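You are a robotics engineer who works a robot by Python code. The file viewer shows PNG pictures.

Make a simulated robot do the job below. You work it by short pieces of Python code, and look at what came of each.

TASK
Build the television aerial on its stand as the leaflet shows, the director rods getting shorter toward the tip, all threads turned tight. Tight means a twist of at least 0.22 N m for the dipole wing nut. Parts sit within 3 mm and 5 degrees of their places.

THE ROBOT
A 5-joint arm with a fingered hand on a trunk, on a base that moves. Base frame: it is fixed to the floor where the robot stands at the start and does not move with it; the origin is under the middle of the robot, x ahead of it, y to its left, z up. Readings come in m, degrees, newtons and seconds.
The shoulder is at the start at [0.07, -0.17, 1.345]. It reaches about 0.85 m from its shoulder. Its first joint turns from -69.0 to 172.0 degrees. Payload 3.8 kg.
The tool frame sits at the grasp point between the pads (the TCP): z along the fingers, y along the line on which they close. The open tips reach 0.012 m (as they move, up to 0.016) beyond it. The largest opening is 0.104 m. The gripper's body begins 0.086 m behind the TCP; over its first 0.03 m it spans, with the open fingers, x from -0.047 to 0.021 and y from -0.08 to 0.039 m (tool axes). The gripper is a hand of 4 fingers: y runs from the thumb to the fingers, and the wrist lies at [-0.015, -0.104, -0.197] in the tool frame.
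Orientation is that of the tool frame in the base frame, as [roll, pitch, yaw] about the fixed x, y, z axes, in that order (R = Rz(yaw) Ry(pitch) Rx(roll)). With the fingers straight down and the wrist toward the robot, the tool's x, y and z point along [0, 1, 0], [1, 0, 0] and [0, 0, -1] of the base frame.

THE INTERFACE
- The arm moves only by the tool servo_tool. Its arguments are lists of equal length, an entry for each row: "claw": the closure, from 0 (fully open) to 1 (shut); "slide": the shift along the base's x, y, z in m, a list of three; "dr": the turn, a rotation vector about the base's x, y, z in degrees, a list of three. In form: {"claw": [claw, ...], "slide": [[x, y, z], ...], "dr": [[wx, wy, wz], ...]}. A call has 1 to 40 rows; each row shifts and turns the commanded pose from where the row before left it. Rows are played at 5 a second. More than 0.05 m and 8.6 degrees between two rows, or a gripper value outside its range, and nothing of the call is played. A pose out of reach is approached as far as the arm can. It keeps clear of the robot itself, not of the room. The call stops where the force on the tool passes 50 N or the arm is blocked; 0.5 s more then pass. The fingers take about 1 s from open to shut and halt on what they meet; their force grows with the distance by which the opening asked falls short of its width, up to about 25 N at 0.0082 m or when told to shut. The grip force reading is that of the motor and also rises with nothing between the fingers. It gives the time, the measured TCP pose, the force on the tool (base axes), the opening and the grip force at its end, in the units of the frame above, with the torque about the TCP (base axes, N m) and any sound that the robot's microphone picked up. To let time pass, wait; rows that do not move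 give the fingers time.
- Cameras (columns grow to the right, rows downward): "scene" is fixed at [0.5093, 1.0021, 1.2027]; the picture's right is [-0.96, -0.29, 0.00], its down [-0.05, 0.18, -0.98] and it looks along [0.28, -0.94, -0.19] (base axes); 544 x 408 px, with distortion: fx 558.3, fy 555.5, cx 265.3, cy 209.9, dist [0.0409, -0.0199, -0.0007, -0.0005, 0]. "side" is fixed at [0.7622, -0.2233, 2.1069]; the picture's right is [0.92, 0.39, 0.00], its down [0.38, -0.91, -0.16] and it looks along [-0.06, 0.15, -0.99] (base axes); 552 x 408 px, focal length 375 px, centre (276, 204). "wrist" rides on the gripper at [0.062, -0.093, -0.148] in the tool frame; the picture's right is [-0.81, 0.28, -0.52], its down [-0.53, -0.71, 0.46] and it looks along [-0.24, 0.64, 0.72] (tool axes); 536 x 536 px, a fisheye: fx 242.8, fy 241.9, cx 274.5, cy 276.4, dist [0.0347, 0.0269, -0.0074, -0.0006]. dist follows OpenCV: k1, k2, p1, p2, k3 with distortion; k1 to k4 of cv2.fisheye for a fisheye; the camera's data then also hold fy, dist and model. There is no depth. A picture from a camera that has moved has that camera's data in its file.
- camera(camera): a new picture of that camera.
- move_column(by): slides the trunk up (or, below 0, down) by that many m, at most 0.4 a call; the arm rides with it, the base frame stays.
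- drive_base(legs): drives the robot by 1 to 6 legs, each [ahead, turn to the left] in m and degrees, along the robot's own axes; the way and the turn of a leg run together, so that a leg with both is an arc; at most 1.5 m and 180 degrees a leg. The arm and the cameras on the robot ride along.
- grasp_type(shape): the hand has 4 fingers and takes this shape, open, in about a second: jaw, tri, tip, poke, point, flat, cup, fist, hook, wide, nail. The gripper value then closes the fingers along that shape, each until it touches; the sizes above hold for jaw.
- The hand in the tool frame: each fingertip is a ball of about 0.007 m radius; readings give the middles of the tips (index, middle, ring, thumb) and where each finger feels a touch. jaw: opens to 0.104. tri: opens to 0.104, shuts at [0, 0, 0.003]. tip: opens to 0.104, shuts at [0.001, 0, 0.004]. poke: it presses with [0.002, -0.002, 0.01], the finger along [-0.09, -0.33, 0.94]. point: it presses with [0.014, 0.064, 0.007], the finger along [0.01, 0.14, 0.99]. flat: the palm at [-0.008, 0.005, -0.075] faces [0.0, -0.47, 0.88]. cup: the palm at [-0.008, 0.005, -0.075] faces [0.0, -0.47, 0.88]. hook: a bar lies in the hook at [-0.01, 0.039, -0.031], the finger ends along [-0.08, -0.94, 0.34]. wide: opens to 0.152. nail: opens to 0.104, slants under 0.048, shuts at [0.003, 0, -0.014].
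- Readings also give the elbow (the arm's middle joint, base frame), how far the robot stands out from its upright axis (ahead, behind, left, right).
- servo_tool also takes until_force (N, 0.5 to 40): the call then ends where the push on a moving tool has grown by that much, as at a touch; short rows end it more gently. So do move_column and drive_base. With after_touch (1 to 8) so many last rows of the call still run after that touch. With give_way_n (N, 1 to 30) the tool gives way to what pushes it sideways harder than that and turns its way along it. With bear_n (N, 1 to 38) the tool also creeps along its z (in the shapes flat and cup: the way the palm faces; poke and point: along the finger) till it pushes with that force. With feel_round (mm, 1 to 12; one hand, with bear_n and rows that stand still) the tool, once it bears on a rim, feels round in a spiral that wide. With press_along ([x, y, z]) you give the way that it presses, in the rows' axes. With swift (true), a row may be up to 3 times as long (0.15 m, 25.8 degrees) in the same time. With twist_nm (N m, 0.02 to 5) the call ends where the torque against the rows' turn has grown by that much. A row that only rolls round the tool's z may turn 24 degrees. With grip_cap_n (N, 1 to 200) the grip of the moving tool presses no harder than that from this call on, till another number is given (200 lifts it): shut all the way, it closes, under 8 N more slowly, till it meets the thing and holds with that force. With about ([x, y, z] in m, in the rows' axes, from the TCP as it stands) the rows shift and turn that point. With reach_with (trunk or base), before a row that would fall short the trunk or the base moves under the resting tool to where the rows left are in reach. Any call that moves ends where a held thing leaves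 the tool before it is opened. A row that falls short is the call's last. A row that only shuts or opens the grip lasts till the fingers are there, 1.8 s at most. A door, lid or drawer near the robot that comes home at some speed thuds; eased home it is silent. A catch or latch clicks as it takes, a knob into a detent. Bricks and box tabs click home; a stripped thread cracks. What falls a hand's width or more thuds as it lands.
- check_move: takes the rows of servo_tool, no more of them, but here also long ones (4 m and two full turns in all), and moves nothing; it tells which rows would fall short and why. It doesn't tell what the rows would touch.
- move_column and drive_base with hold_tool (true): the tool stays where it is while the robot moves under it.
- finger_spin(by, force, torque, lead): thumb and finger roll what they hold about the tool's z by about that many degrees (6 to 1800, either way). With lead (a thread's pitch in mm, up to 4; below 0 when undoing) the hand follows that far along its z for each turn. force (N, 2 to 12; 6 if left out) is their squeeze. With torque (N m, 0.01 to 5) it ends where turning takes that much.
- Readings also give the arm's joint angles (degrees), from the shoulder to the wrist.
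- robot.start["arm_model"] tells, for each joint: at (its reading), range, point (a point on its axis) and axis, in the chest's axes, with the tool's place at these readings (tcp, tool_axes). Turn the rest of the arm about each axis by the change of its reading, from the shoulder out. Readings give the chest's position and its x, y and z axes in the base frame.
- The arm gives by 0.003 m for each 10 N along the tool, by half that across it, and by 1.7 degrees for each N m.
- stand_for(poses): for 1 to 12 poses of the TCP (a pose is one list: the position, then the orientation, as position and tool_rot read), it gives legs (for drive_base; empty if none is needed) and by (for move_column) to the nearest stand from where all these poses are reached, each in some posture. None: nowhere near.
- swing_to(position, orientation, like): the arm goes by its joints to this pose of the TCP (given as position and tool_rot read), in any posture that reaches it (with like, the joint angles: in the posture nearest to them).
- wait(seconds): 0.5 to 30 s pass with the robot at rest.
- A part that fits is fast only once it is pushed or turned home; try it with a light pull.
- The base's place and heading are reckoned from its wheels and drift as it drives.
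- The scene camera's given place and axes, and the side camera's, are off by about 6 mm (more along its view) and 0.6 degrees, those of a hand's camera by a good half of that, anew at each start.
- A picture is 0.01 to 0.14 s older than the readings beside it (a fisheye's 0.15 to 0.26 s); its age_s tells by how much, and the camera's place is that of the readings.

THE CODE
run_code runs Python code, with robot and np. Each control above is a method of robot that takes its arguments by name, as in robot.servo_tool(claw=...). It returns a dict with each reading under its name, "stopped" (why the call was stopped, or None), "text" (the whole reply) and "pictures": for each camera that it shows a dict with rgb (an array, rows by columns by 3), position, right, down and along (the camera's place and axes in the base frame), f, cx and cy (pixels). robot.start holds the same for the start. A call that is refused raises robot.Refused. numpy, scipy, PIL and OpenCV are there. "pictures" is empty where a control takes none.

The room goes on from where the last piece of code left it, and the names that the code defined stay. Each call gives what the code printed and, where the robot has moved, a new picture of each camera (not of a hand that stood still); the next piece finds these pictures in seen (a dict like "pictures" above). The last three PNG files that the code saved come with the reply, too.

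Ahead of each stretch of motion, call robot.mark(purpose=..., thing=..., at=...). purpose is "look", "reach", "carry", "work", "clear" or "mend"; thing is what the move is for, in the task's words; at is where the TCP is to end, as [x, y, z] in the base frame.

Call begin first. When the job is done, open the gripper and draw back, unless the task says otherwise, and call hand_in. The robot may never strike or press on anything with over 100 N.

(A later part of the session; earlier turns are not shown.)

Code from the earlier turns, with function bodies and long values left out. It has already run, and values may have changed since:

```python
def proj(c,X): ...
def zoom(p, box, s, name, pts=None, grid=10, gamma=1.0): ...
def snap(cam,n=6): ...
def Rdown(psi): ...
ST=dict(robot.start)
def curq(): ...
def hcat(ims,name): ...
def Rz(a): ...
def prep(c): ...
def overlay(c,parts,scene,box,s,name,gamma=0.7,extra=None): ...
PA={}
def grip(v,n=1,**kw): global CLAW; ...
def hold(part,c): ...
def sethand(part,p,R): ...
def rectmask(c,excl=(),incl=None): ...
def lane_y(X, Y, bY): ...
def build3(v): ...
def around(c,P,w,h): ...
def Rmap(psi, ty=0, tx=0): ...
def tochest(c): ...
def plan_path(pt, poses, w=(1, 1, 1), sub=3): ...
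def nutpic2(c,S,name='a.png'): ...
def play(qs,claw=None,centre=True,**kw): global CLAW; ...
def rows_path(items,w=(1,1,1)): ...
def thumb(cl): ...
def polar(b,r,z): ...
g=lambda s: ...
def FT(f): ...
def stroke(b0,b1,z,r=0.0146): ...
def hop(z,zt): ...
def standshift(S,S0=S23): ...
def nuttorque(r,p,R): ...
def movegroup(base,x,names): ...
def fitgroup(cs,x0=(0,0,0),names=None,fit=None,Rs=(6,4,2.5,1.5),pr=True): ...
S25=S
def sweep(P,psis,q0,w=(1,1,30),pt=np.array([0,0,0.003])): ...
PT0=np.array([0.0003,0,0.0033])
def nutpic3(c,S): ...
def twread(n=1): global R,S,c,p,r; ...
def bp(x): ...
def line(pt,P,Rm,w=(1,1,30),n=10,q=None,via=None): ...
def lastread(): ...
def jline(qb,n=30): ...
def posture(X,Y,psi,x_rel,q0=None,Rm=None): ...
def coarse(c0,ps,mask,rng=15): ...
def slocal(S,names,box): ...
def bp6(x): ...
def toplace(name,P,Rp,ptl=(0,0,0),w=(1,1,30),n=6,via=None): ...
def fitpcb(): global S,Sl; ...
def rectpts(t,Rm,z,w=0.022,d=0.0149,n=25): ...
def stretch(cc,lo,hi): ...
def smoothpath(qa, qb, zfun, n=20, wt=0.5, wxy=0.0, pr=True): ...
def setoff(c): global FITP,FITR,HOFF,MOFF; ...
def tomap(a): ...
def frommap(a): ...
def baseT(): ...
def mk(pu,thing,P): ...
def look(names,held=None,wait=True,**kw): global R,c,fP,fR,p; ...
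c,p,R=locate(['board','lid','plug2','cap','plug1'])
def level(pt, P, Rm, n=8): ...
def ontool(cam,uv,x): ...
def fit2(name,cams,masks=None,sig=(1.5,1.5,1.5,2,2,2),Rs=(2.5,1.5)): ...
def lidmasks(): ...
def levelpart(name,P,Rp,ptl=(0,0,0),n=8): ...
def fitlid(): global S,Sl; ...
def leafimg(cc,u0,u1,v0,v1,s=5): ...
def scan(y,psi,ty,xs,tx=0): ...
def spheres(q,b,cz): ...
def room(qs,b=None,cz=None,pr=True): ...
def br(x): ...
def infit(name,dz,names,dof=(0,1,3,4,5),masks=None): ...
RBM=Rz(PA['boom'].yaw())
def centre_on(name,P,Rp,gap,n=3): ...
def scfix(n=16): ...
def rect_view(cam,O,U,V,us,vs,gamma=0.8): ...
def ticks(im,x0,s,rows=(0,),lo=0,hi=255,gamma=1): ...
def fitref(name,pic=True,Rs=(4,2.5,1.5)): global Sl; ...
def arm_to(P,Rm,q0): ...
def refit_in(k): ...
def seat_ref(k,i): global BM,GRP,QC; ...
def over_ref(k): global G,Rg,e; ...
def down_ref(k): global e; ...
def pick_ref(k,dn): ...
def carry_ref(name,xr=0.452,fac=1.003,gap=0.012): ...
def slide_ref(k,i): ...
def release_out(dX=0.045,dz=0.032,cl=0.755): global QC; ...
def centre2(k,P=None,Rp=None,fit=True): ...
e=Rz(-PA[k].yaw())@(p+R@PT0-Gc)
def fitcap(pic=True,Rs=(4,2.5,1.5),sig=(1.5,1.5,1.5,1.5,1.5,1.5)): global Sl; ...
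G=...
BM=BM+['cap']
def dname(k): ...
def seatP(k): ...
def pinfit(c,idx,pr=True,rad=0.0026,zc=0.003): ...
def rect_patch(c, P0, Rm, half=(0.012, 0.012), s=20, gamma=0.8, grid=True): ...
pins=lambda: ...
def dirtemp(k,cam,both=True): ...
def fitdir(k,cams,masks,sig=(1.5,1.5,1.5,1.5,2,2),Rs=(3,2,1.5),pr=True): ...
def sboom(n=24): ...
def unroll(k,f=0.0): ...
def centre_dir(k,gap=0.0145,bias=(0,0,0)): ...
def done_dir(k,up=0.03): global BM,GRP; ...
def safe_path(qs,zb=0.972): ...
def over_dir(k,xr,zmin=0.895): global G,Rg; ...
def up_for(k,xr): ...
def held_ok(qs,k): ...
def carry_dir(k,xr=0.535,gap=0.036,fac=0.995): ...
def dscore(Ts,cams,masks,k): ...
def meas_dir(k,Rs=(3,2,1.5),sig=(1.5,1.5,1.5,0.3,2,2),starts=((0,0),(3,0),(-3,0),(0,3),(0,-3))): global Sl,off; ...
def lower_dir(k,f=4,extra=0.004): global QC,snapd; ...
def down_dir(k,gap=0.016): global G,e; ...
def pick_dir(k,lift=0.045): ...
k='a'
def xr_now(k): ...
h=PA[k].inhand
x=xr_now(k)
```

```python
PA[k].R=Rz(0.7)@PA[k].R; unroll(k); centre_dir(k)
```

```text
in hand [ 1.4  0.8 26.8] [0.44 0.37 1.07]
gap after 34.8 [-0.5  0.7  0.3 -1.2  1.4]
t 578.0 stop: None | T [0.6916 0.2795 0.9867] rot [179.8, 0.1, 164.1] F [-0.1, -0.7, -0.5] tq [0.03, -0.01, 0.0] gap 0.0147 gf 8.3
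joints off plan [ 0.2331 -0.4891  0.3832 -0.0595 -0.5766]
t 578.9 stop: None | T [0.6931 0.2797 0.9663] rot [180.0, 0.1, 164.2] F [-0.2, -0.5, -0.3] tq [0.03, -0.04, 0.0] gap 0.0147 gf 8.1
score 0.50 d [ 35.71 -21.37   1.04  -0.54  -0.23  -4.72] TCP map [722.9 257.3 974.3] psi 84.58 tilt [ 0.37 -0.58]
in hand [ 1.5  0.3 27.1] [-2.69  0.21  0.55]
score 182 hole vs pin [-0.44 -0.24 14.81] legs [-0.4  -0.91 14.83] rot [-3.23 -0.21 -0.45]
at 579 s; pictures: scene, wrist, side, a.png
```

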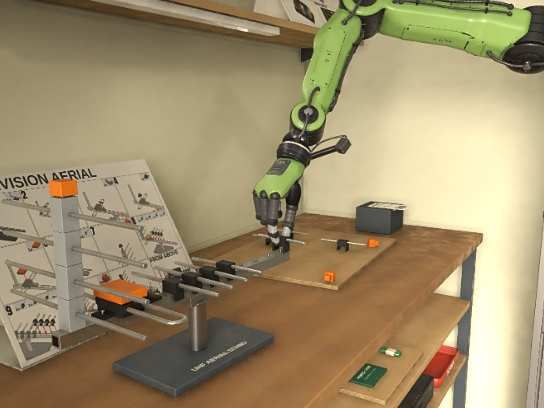

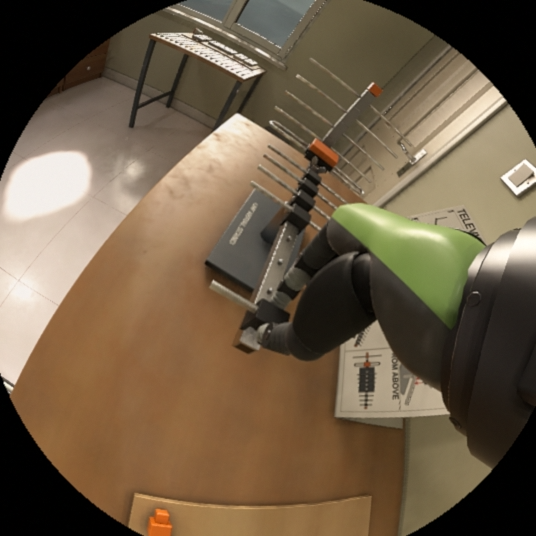

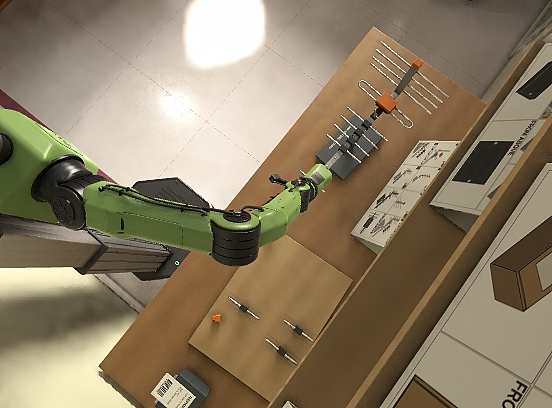

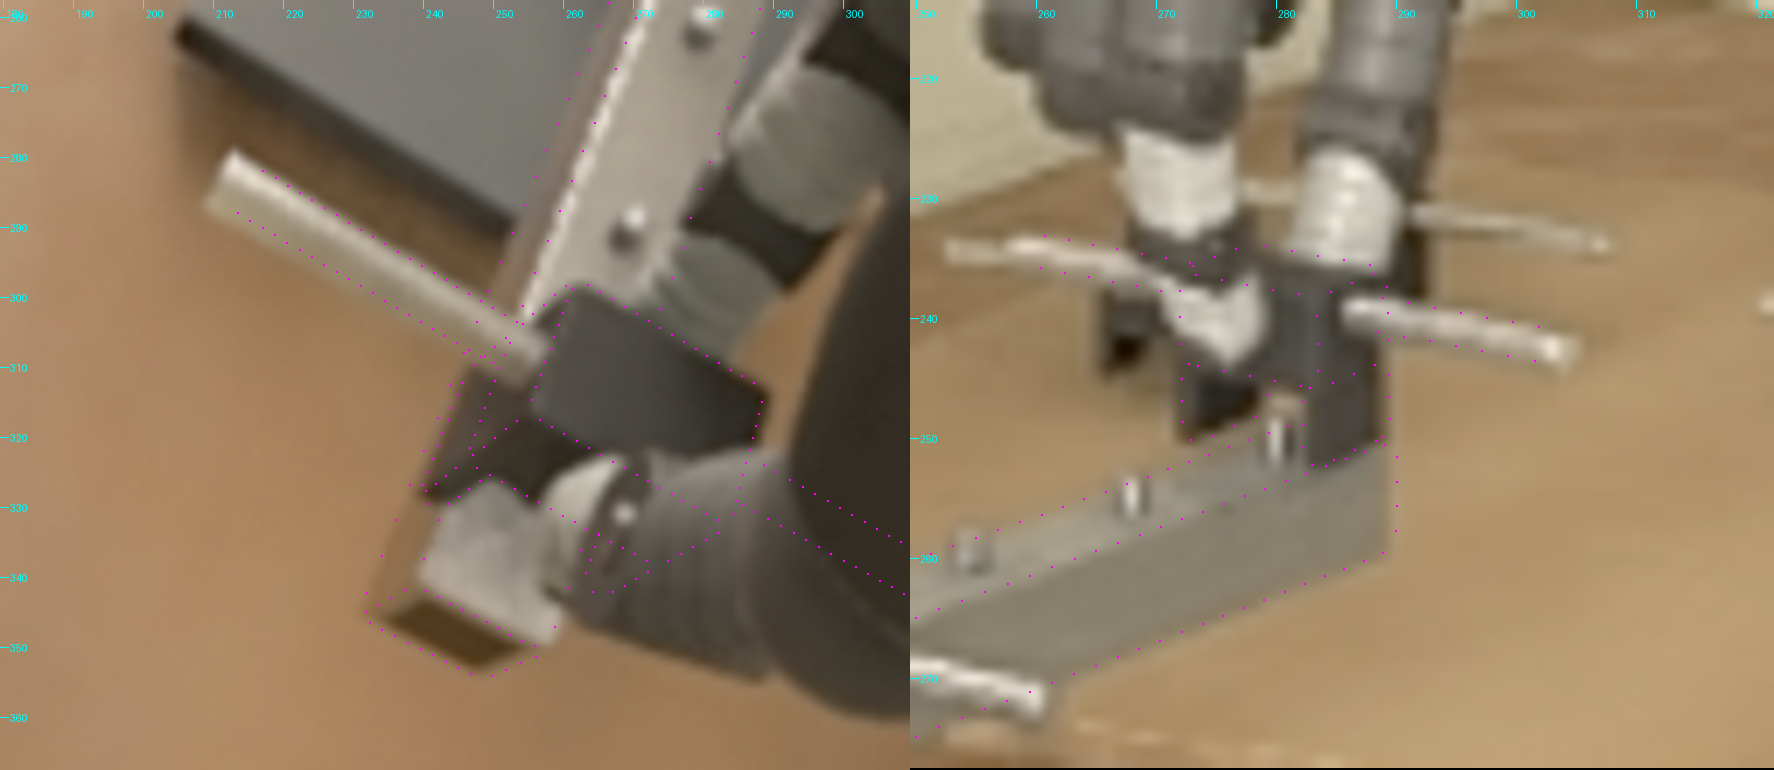

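```python
lower_dir(k); standshift(scfix(8),S25)
```

```text
t 581.2 stop: the force on the tool changed by as much as was asked; the commanded pose is now the measured one | T [0.6933 0.2798 0.9526] rot [179.6, 0.0, 164.2] F [0.3, -2.3, 3.8] tq [0.01, 0.03, -0.01] gap 0.0145 gf 8.6
down 13.29999999999998
F [ 0.9 -2.1  3.8] tips [[0.0016, 0.0134, 0.0042], [-0.008, -0.002, -0.0584], [-0.0253, -0.0045, -0.0654], [0.0024, -0.0151, 0.0035]] touch [[0.0014, 0.0076, 0.0042], None, None, [0.0015, -0.0099, 0.0029]] gap 0.0145 gf 8.6 ['heard: snap']
score 0.52 d [ 34.21 -22.02   2.03  -0.79  -0.41  -4.78] TCP map [722.9 257.8 960.7] psi 84.51 tilt [ 0.46 -0.53]
in hand [ 1.6  1.  27.2] [-1.4   0.74 -2.75]
score 172 hole vs pin [-0.43  0.76  1.26] legs [-0.5   0.37  1.26] rot [-1.86  0.21 -3.82]
shift px (post top, stand plate, boom tip, box) [[0.05, -0.0], [-0.08, 0.04], [0.19, 0.13], [0.27, 0.2]]
at 581 s; pictures: scene, wrist, side, a.png
```

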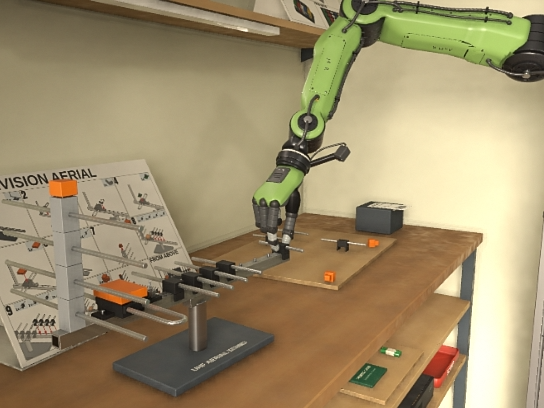

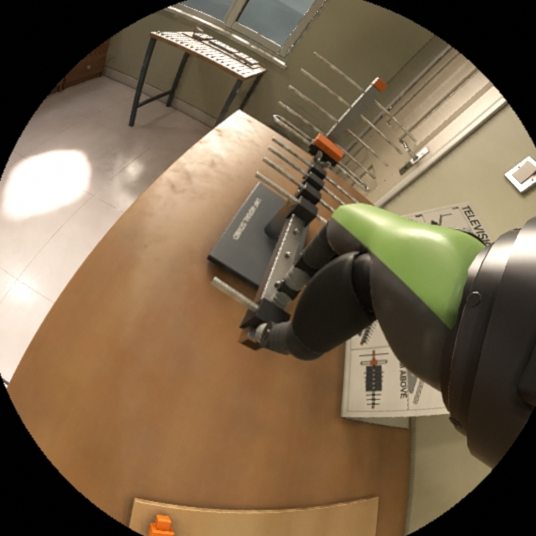

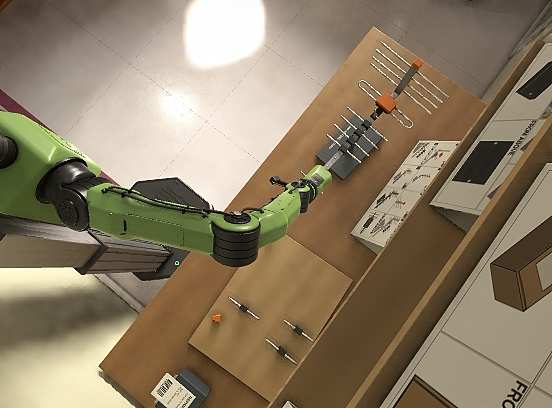

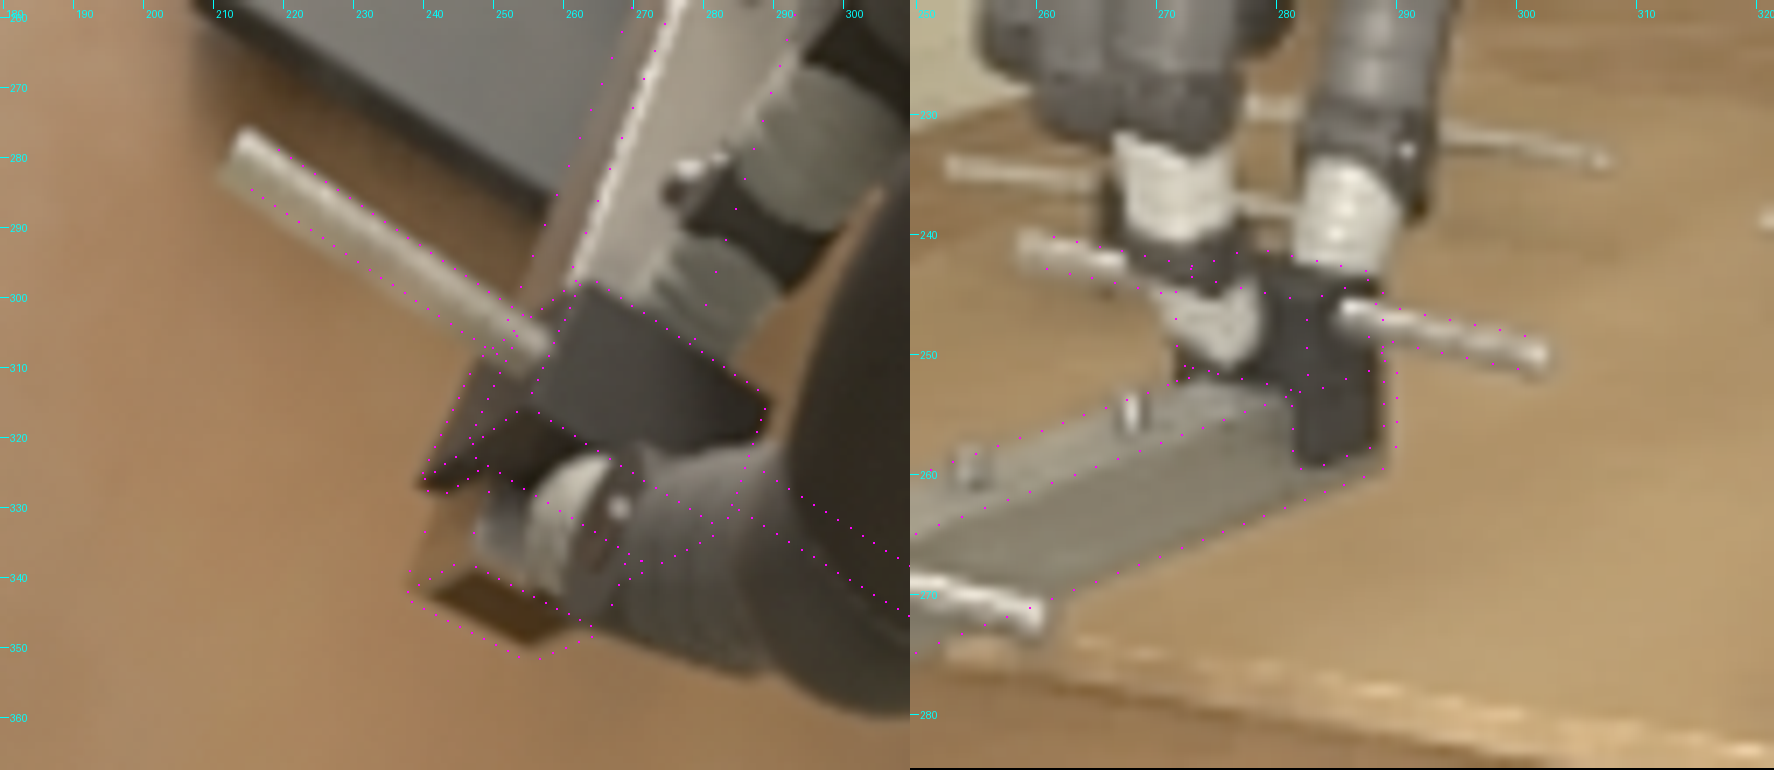

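```python
mk('clear',dname(k),p+[0,0,0.03]); grip(0.80,1,grip_cap_n=8)
look(BM); meas_dir(k,sig=(1.5,1.5,1.5,1,2,2),starts=((0,0),(2,0),(4,0)))
```

```text
t 582.5 stop: None | T [0.6928 0.2806 0.9519] rot [179.7, 0.0, 164.3] F [-0.6, 0.9, 0.5] tq [0.02, 0.0, 0.04] gap 0.0201 gf 0.2
tips [[0.0011, 0.0152, 0.0036], [-0.008, -0.002, -0.0584], [-0.0253, -0.0045, -0.0654], [0.0017, -0.0189, 0.0033]] touch None
score 0.50 d [ 36.1  -22.44   1.41  -0.71  -0.27  -4.72] TCP map [723.1 259.  960. ] psi 84.61 tilt [ 0.26 -0.44]
in hand [ 1.4 -0.7 26.2] [-1.63  0.5  -2.93]
score 170 hole vs pin [-0.22  0.35  1.56] legs [-0.28 -0.07  1.56] rot [-2.03  0.19 -3.9 ]
at 583 s; pictures: scene, wrist, side, a.png
```

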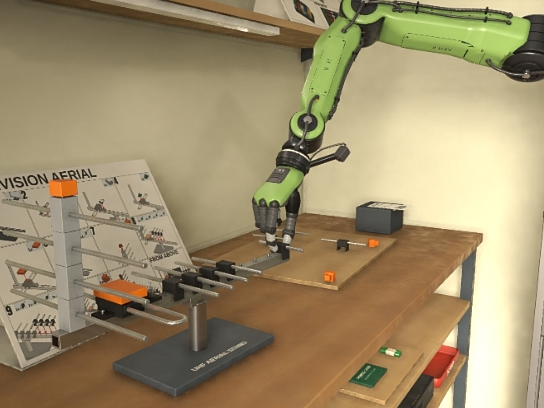

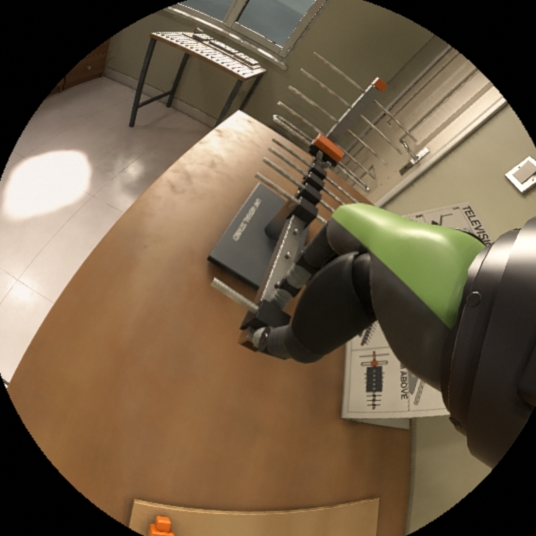

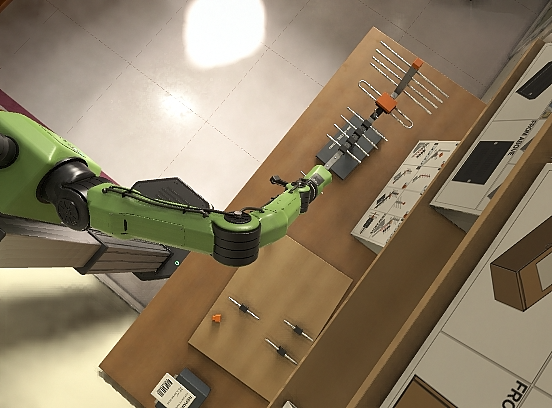

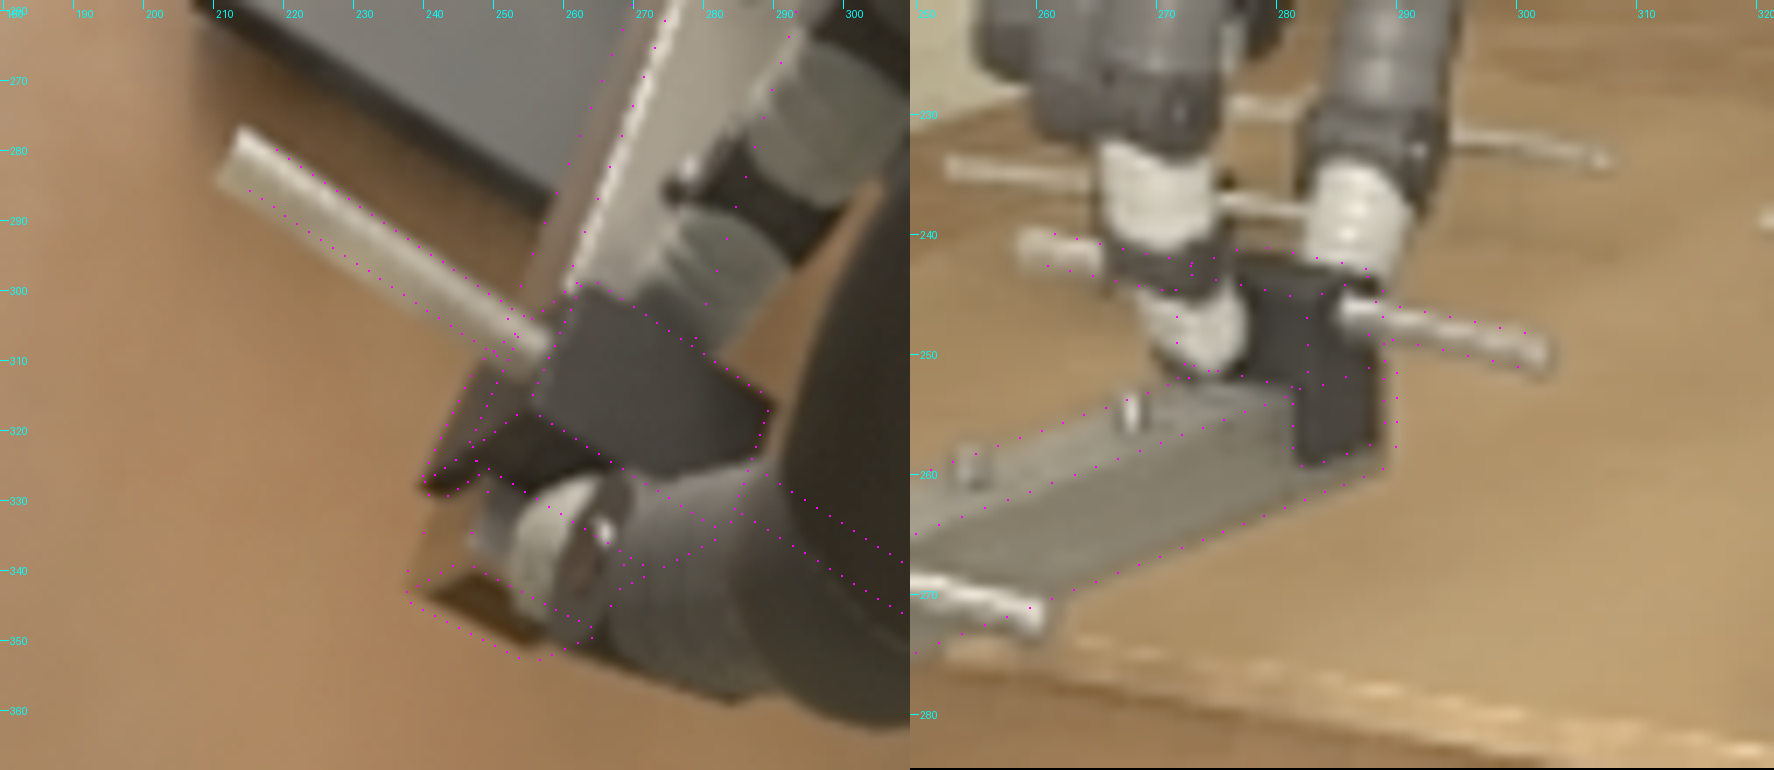

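```python
W2=snap('wrist',24); c2=dict(c); c2.update(rgb=W2['rgb'],rgbf=W2['rgbf']); c2.pop('feat',None); c2.pop('G',None); prep(c2)
S=sboom(40)
P0=seatP('a')+[0,0,0.0225]
im1=rect_patch(c2,P0+RBM@np.array([-0.02,0,0]),RBM,half=(0.042,0.025),s=12)
ends=np.array([P0+RBM@Rz(y)@np.array([s*0.05,0,0]) for y in (0,-5) for s in (-1,1)])
print(np.round(proj(S,ends),2)); 
hcat([im1,zoom(S,(250,232,310,266),16,None,pts=proj(S,ends),gamma=0.7)],'a.png')
rect_patch(c2,seatP('d')+[0,0,0.0225]+RBM@np.array([-0.02,-0.06,0]),RBM,half=(0.07,0.12),s=4).save('b.png')
```

```text
[[303.87 250.28]
 [258.35 241.67]
 [302.42 250.78]
 [259.86 241.23]]
at 583 s; pictures: a.png, b.png
```

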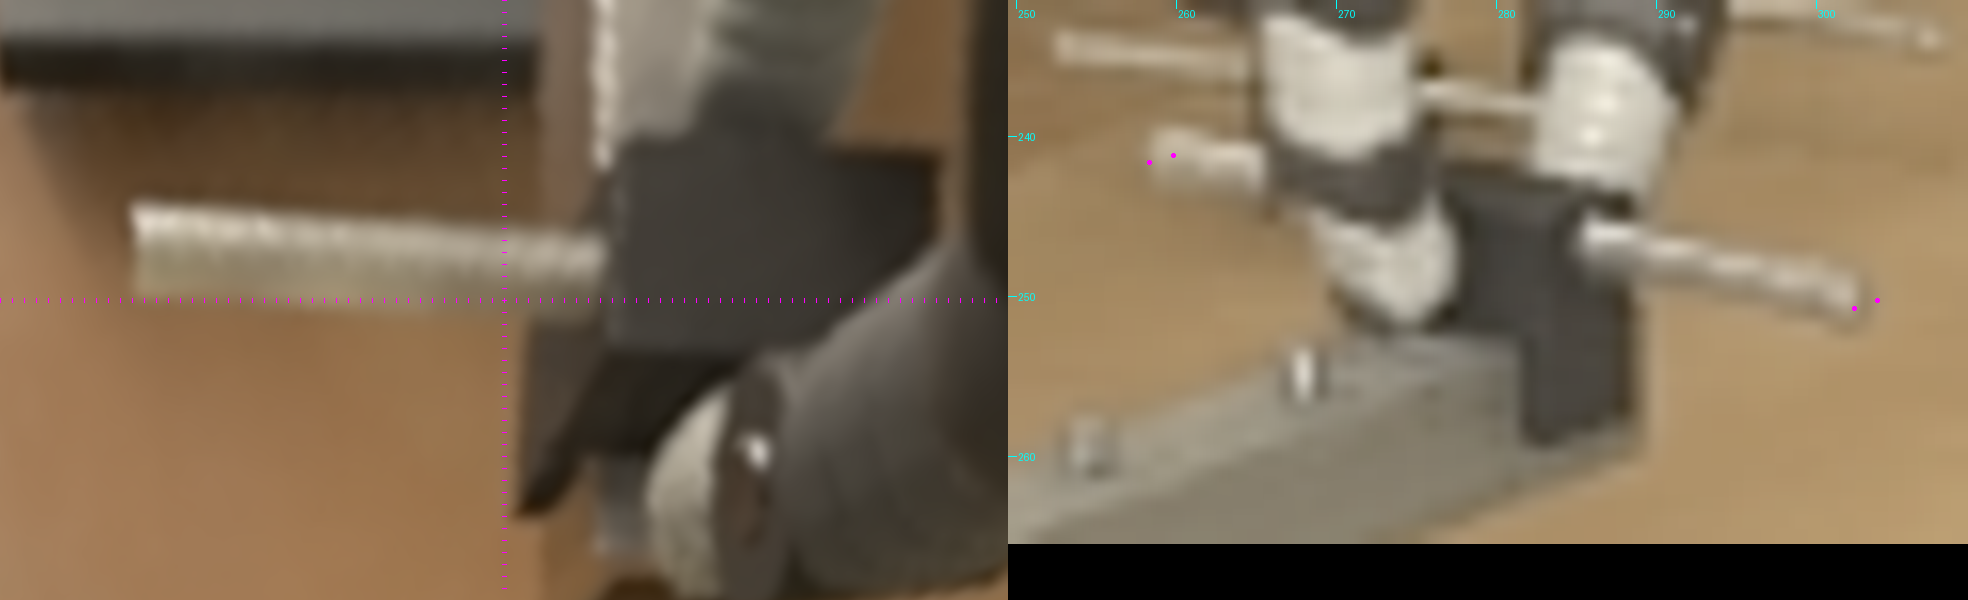

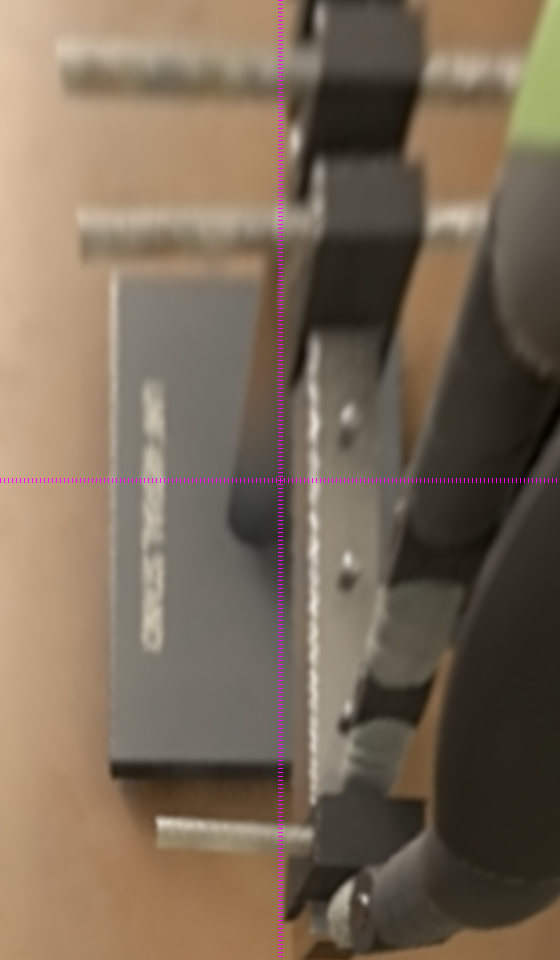

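```python
mk('mend',dname(k),p)
grip(0.92,2,grip_cap_n=8); lastread()
look(BM); ptl=R.T@(seatP(k)+[0,0,0.0205]-p); qs=line(ptl,seatP(k)+[0,0,0.0205],Rz(5)@R,w=(1,1,30),n=4)
r=play(qs,twist_nm=0.12); QC=qs[-1].copy() if r['stopped'] is None else curq(); lastread()
look(BM); meas_dir(k,sig=(1.5,1.5,1.5,1,2,2),starts=((0,0),(2,0),(4,0))); standshift(scfix(8),S25)
```

```text
t 584.4 stop: None | T [0.6921 0.2805 0.9516] rot [179.7, 0.0, 164.2] F [-1.1, -1.4, 0.3] tq [-0.02, -0.04, -0.03] gap 0.0154 gf 8.6
tips [[0.0013, 0.0135, 0.0028], [-0.0077, -0.0042, -0.0547], [-0.0248, -0.0073, -0.0614], [0.0014, -0.0172, 0.0032]] touch [[0.0012, 0.0078, 0.0036], None, None, [0.0011, -0.0105, 0.0029]]
F [-0.5 -0.8  0. ] tips [[0.0013, 0.0135, 0.0028], [-0.0077, -0.0042, -0.0547], [-0.0248, -0.0073, -0.0614], [0.0014, -0.0172, 0.0032]] touch [[0.0012, 0.0078, 0.0036], None, None, [0.0011, -0.0105, 0.0029]] gap 0.0154 gf 8.6 []
score 0.51 d [ 35.28 -20.12   0.78  -0.68  -0.25  -4.66] TCP map [722.9 258.1 960.2] psi 84.58 tilt [ 0.25 -0.5 ]
gives max [1.7 1.6 0. ] last [ 1.7 -1.6  0. ] q [-55. 118.  88.   0. 117.]
centred by [ 0.3  0.6 -0.9]
t 586.1 stop: None | T [0.6922 0.2811 0.9515] rot [-178.4, 1.7, 169.0] F [0.0, -2.3, -0.4] tq [0.0, 0.0, -0.01] gap 0.0153 gf 8.3
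F [ 0.6 -2.2 -0.4] tips [[0.0012, 0.0119, 0.0021], [-0.008, -0.0028, -0.058], [-0.0249, -0.0038, -0.0661], [0.0027, -0.0166, 0.0033]] touch [[0.0013, 0.0078, 0.0028], None, None, [0.0017, -0.0092, 0.0035]] gap 0.0153 gf 8.3 []
score 0.50 d [ 34.01 -22.06   1.98  -0.68  -0.27  -4.75] TCP map [723.  258.4 960.1] psi 89.31 tilt [ 1.92 -2.3 ]
in hand [ 2.   0.9 26. ] [-0.23  2.3  -7.67]
score 176 hole vs pin [-0.22  0.43  1.76] legs [-0.26 -0.03  1.76] rot [-2.23  0.07 -3.94]
shift px (post top, stand plate, boom tip, box) [[0.06, -0.01], [-0.08, 0.04], [0.21, 0.14], [0.26, 0.2]]
at 587 s; pictures: scene, wrist, side, a.png
```

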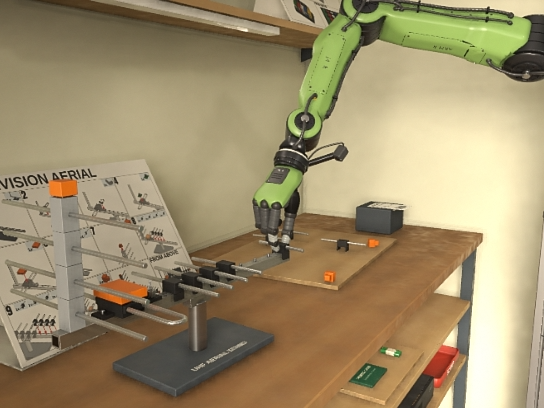

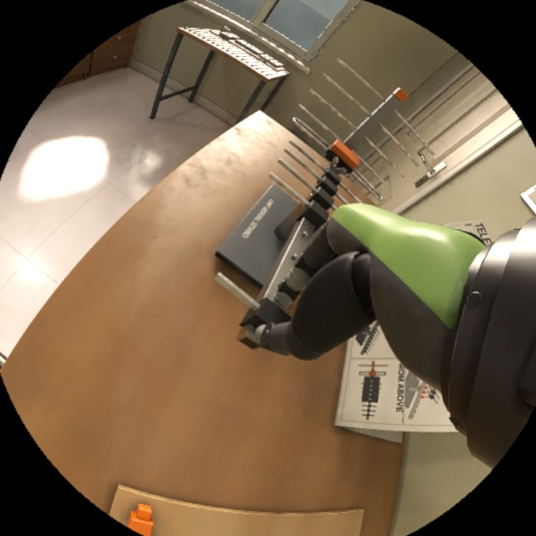

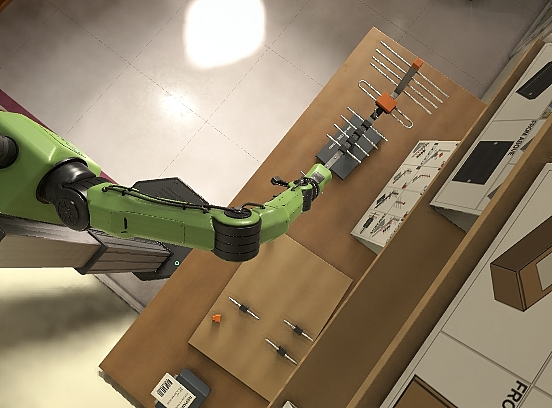

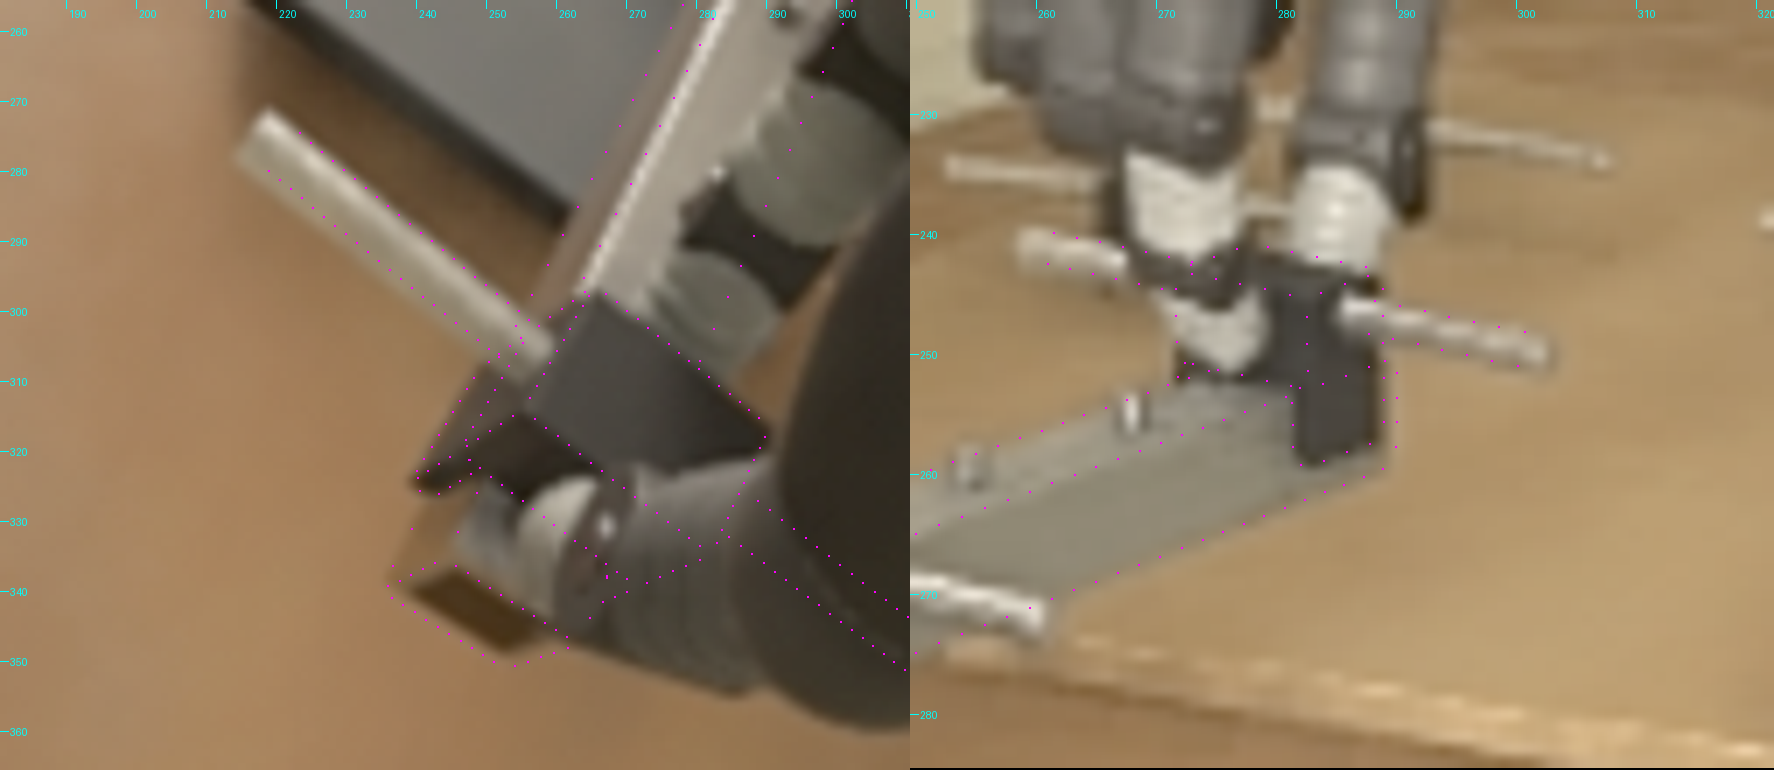

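```python
def xr_pick(k):
    x=lane_y(PA[k].t[0],PA[k].t[1],baseT()[1])[0]; print('x_rel pick',round(x,3)); return x
x=xr_pick('f'); done_dir('a',up_for('f',x)); PA['a'].R=Rz(-3.8)@RBM
k='f'; over_dir(k,x)
if np.abs((p+R@PT0-G)[:2]).max()<0.015: down_dir(k)
```

```text
x_rel pick 0.105
t 588.1 stop: None | T [0.6932 0.2796 0.9501] rot [-178.4, 1.6, 169.0] F [-0.1, -0.3, 0.4] tq [0.02, -0.01, 0.0] gap 0.0206 gf 0.1
tips [[0.0005, 0.0155, 0.003], [-0.0075, -0.003, -0.0578], [-0.0244, -0.005, -0.0648], [0.0022, -0.0185, 0.0029]] touch None
t 589.1 stop: None | T [0.6929 0.2796 0.9802] rot [-178.4, 1.6, 169.0] F [1.0, 0.0, 0.2] tq [0.01, 0.03, -0.02] gap 0.0207 gf 0.0
shift px (post top, stand plate, boom tip, box) [[0.05, -0.01], [-0.08, 0.05], [0.16, 0.14], [0.26, 0.2]]
room {'shelf': 0.052, 'leaf': 0.098, 'wall': 0.335, 'back': 0.111}
[-54.  77.  15.  78.  74.] [[0.693, 0.281, 0.982], [0.779, 0.261, 0.991], [0.86, 0.209, 0.994], [0.926, 0.128, 0.994], [0.968, 0.027, 0.995], [0.982, -0.086, 0.999]]
centred by [ 1.4 -0.3 -0.5]
t 593.2 stop: None | T [ 0.9818 -0.0878  0.9961] rot [180.0, 0.2, 172.8] F [0.0, 0.5, 0.8] tq [-0.03, 0.0, -0.02] gap 0.0224 gf 0.0
joints off plan [ 0.123  -0.3151  0.1043 -0.658  -0.0464]
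score 0.65 d [  3.49 -46.23  -0.87   0.22  -0.17  -5.14] TCP map [ 981.2 -134.  1003.1] psi 93.25 tilt [0.62 0.07]
fit [-0.18 -0.38 -0.48] f t=[ 980.7 -131.8  835.8] rpy=[0.  0.  3.3] n 100 / 104 med 0.20 in 0.84
err [  0.3  -2.2 143.3]
F [ 0.4 -0.1  0.2] tips [[-0.0007, 0.0189, 0.0038], [-0.0096, -0.003, -0.0466], [-0.0251, -0.0066, -0.0564], [0.0005, -0.0192, 0.0034]] touch None gap 0.0224 gf 0.1 []
centred by [-1.4  0.4  0.4]
t 594.3 stop: None | T [ 0.9819 -0.0851  1.0044] rot [-179.8, -0.3, 173.3] F [-0.3, 0.3, 0.1] tq [-0.02, 0.02, 0.0] gap 0.0224 gf 0.1
joints off plan [-0.1229 -0.0318  0.2819 -0.6704 -0.1932]
t 596.4 stop: None | T [ 0.9825 -0.0837  0.87  ] rot [-179.9, -0.3, 173.3] F [-0.9, -0.6, 0.3] tq [-0.02, 0.01, -0.02] gap 0.0224 gf 0.1
score 0.48 d [  3.83 -44.48  -0.51   0.07  -0.1   -4.77] TCP map [ 981.4 -130.1  876.8] psi 93.69 tilt [-0.14 -0.2 ]
err [ 0.5  1.6 17. ] dpsi 0.39
at 597 s; pictures: scene, wrist, side, a.png
```

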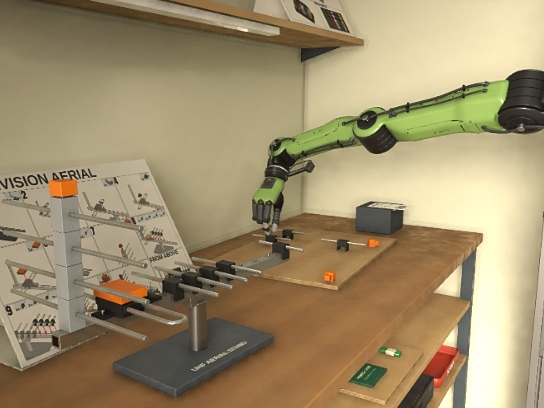

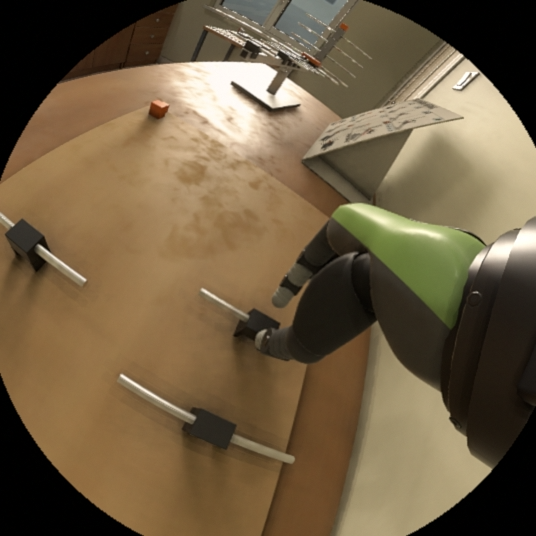

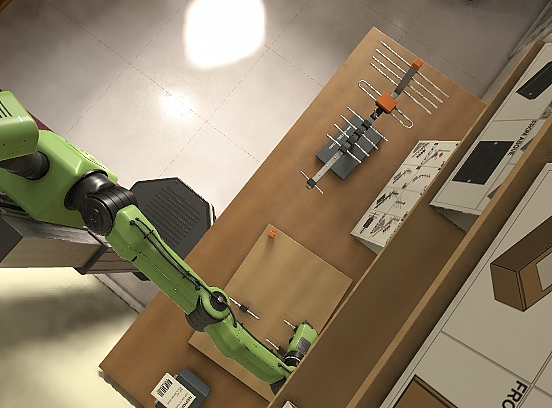

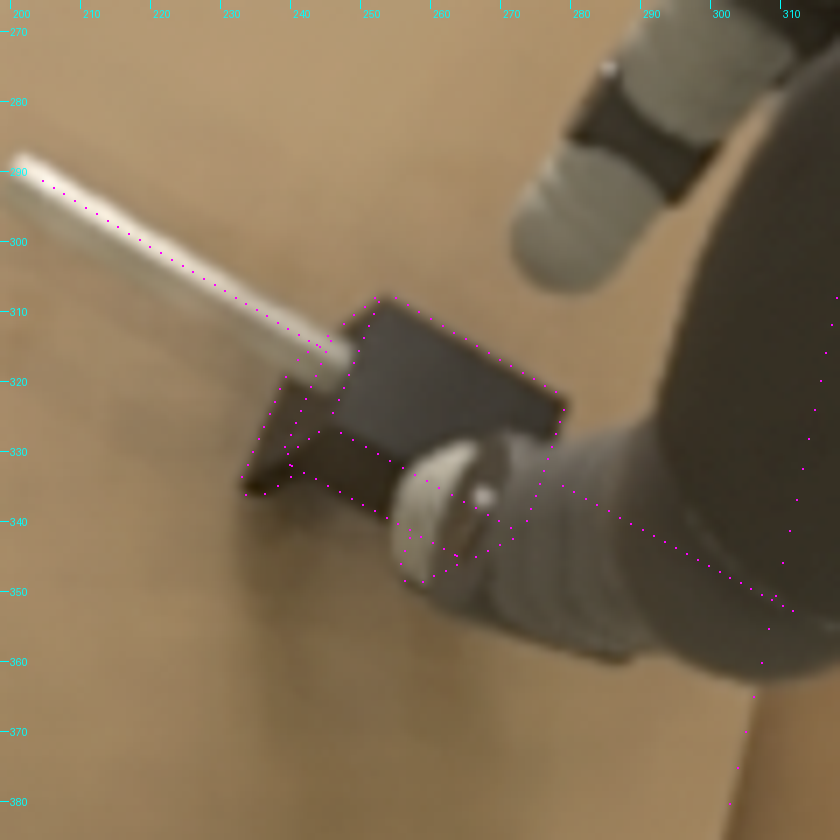

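```python
pick_dir(k,1.312-(ST['chest position'][2]-e[2]))
h=PA[k].inhand; x=xr_now(k)
if np.linalg.norm(h[0]-[0.001,0,0.0238])<0.003: carry_dir(k,xr=x if x<0.565 else 0.535)
```

```text
t 598.7 stop: None | T [ 0.982  -0.085   0.8538] rot [-179.9, -0.3, 173.3] F [-0.1, 1.4, 0.2] tq [0.06, -0.01, -0.03] gap 0.0224 gf 0.0
None
t 600.2 stop: None | T [ 0.9818 -0.0851  0.8537] rot [-179.9, -0.3, 173.3] F [0.1, 0.0, -0.5] tq [-0.03, 0.01, -0.01] gap 0.0145 gf 8.1
tips [[0.0013, 0.0154, 0.0038], [-0.008, -0.0029, -0.0549], [-0.0252, -0.0067, -0.0623], [0.0007, -0.0127, 0.0034]] touch [[-0.0008, 0.0104, 0.0031], None, None, [-0.0001, -0.0078, 0.0037]]
t 602.2 stop: None | T [ 0.9813 -0.0851  0.9788] rot [-179.7, -0.5, 173.4] F [1.1, -0.2, -0.6] tq [0.01, 0.0, -0.01] gap 0.0145 gf 8.2
score 0.63 d [  2.6  -45.29   0.47   0.12  -0.2   -4.63] TCP map [ 981.  -130.6  985.5] psi 93.80 tilt [-0.02 -0.19]
F [-0.3 -0.1 -0.3] tips [[0.0006, 0.0153, 0.0039], [-0.0075, -0.0017, -0.059], [-0.0244, -0.0035, -0.0666], [0.0007, -0.0127, 0.0034]] touch [[0.0002, 0.0105, 0.0045], None, None, [0.0008, -0.0077, 0.0027]] gap 0.0137 gf 8.1 []
fit [-3.09 -5.95 10.78  5.34 -1.93 -1.32] [('n', 217, 'med 0.32')]
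in hand [ 3.4 -4.4 12.9] [ 5.23 -2.22 -1.43]
x_rel now 0.532
at 603 s; pictures: scene, wrist, side, a.png
```

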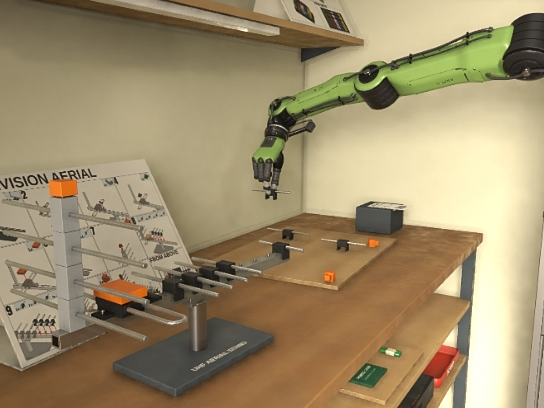

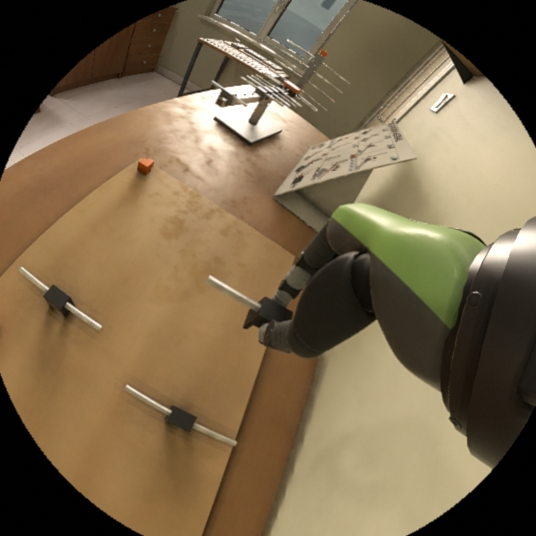

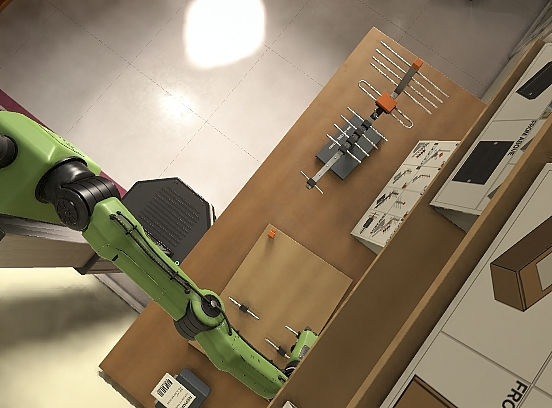

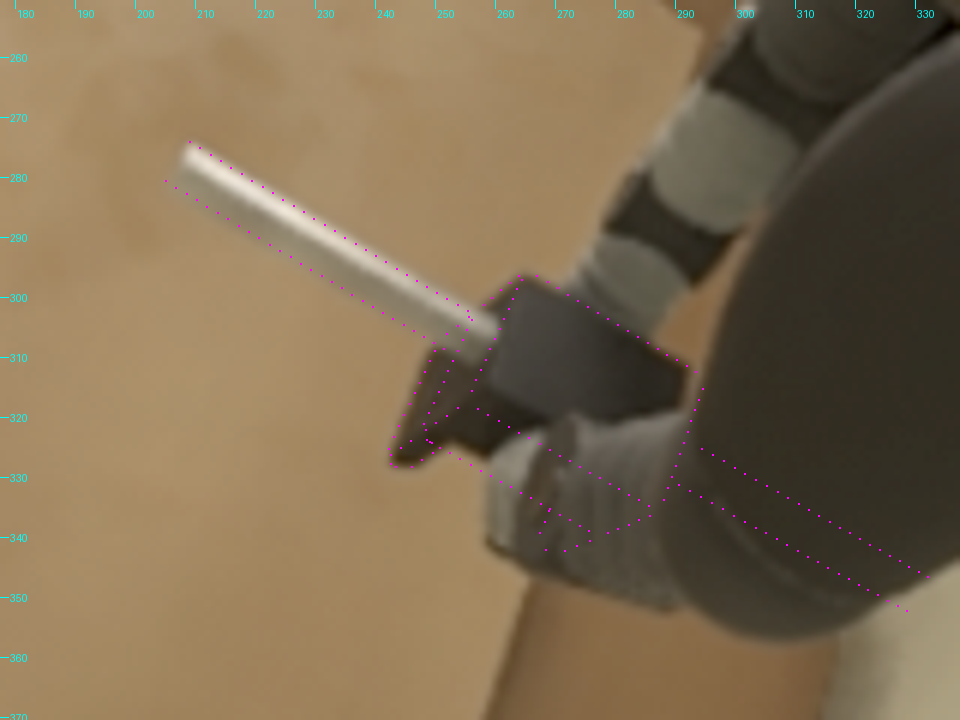

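```python
def tipsmid(): t=np.array(ST['fingertips']); return (t[0]+t[3])/2
PA[k].inhand=(np.array([0.0012,tipsmid()[1],0.0238]),Rdown(90).T); sethand(PA[k],p,R)
Ts=fitdir(k,[c],[rectmask(c,excl=[[(254,324),(290,320),(294,300),(345,290),(345,370),(254,360)]])],sig=(1.5,0.1,0.5,0.1,2,2),Rs=(2,1.5)); hold(PA[k],c)
overlay(c,Ts,Ts,around(c,PA[k].t+[-0.01,0,0.015],160,120),6,'b.png')
h=PA[k].inhand
if np.linalg.norm(h[0]-[0.001,0.001,0.0238])<0.003: carry_dir(k,xr=x)
```

```text
fit [ 0.36 -0.03  0.4  -0.03 -0.31  0.93] [('n', 214, 'med 0.34')]
in hand [ 0.7  1.2 23.4] [-0.06 -0.31  0.93]
rod-leaflet 0.078
[-55. 123.  84.   3. 127.] -0.322 -0.001 [[0.981, -0.085, 0.98], [0.971, 0.031, 0.983], [0.931, 0.138, 0.987], [0.866, 0.225, 0.99], [0.783, 0.287, 0.99], [0.693, 0.319, 0.989]]
room {'shelf': 0.061, 'leaf': 0.084, 'wall': 0.336, 'back': 0.109}
rod-leaflet 0.078
centred by [ 0.3  0.8 -0.9]
t 606.8 stop: None | T [0.6931 0.32   0.9866] rot [-179.8, 0.1, 165.0] F [0.0, 0.5, 0.4] tq [-0.01, 0.01, -0.04] gap 0.0133 gf 8.0
need -0.002
score 0.50 d [ 38.41 -23.08  -0.31  -0.42  -0.33  -4.62] TCP map [726.6 299.  994.1] psi 85.40 tilt [ 0.58 -0.71]
in hand [ 0.7  1.6 24.5] [-1.55 -0.16 -0.93]
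score 192 hole vs pin [ 0.81  4.68 37.21] legs [ 0.97  4.21 37.22] rot [-2.21 -0.8  -1.1 ]
at 607 s; pictures: scene, wrist, side, b.png, a.png
```

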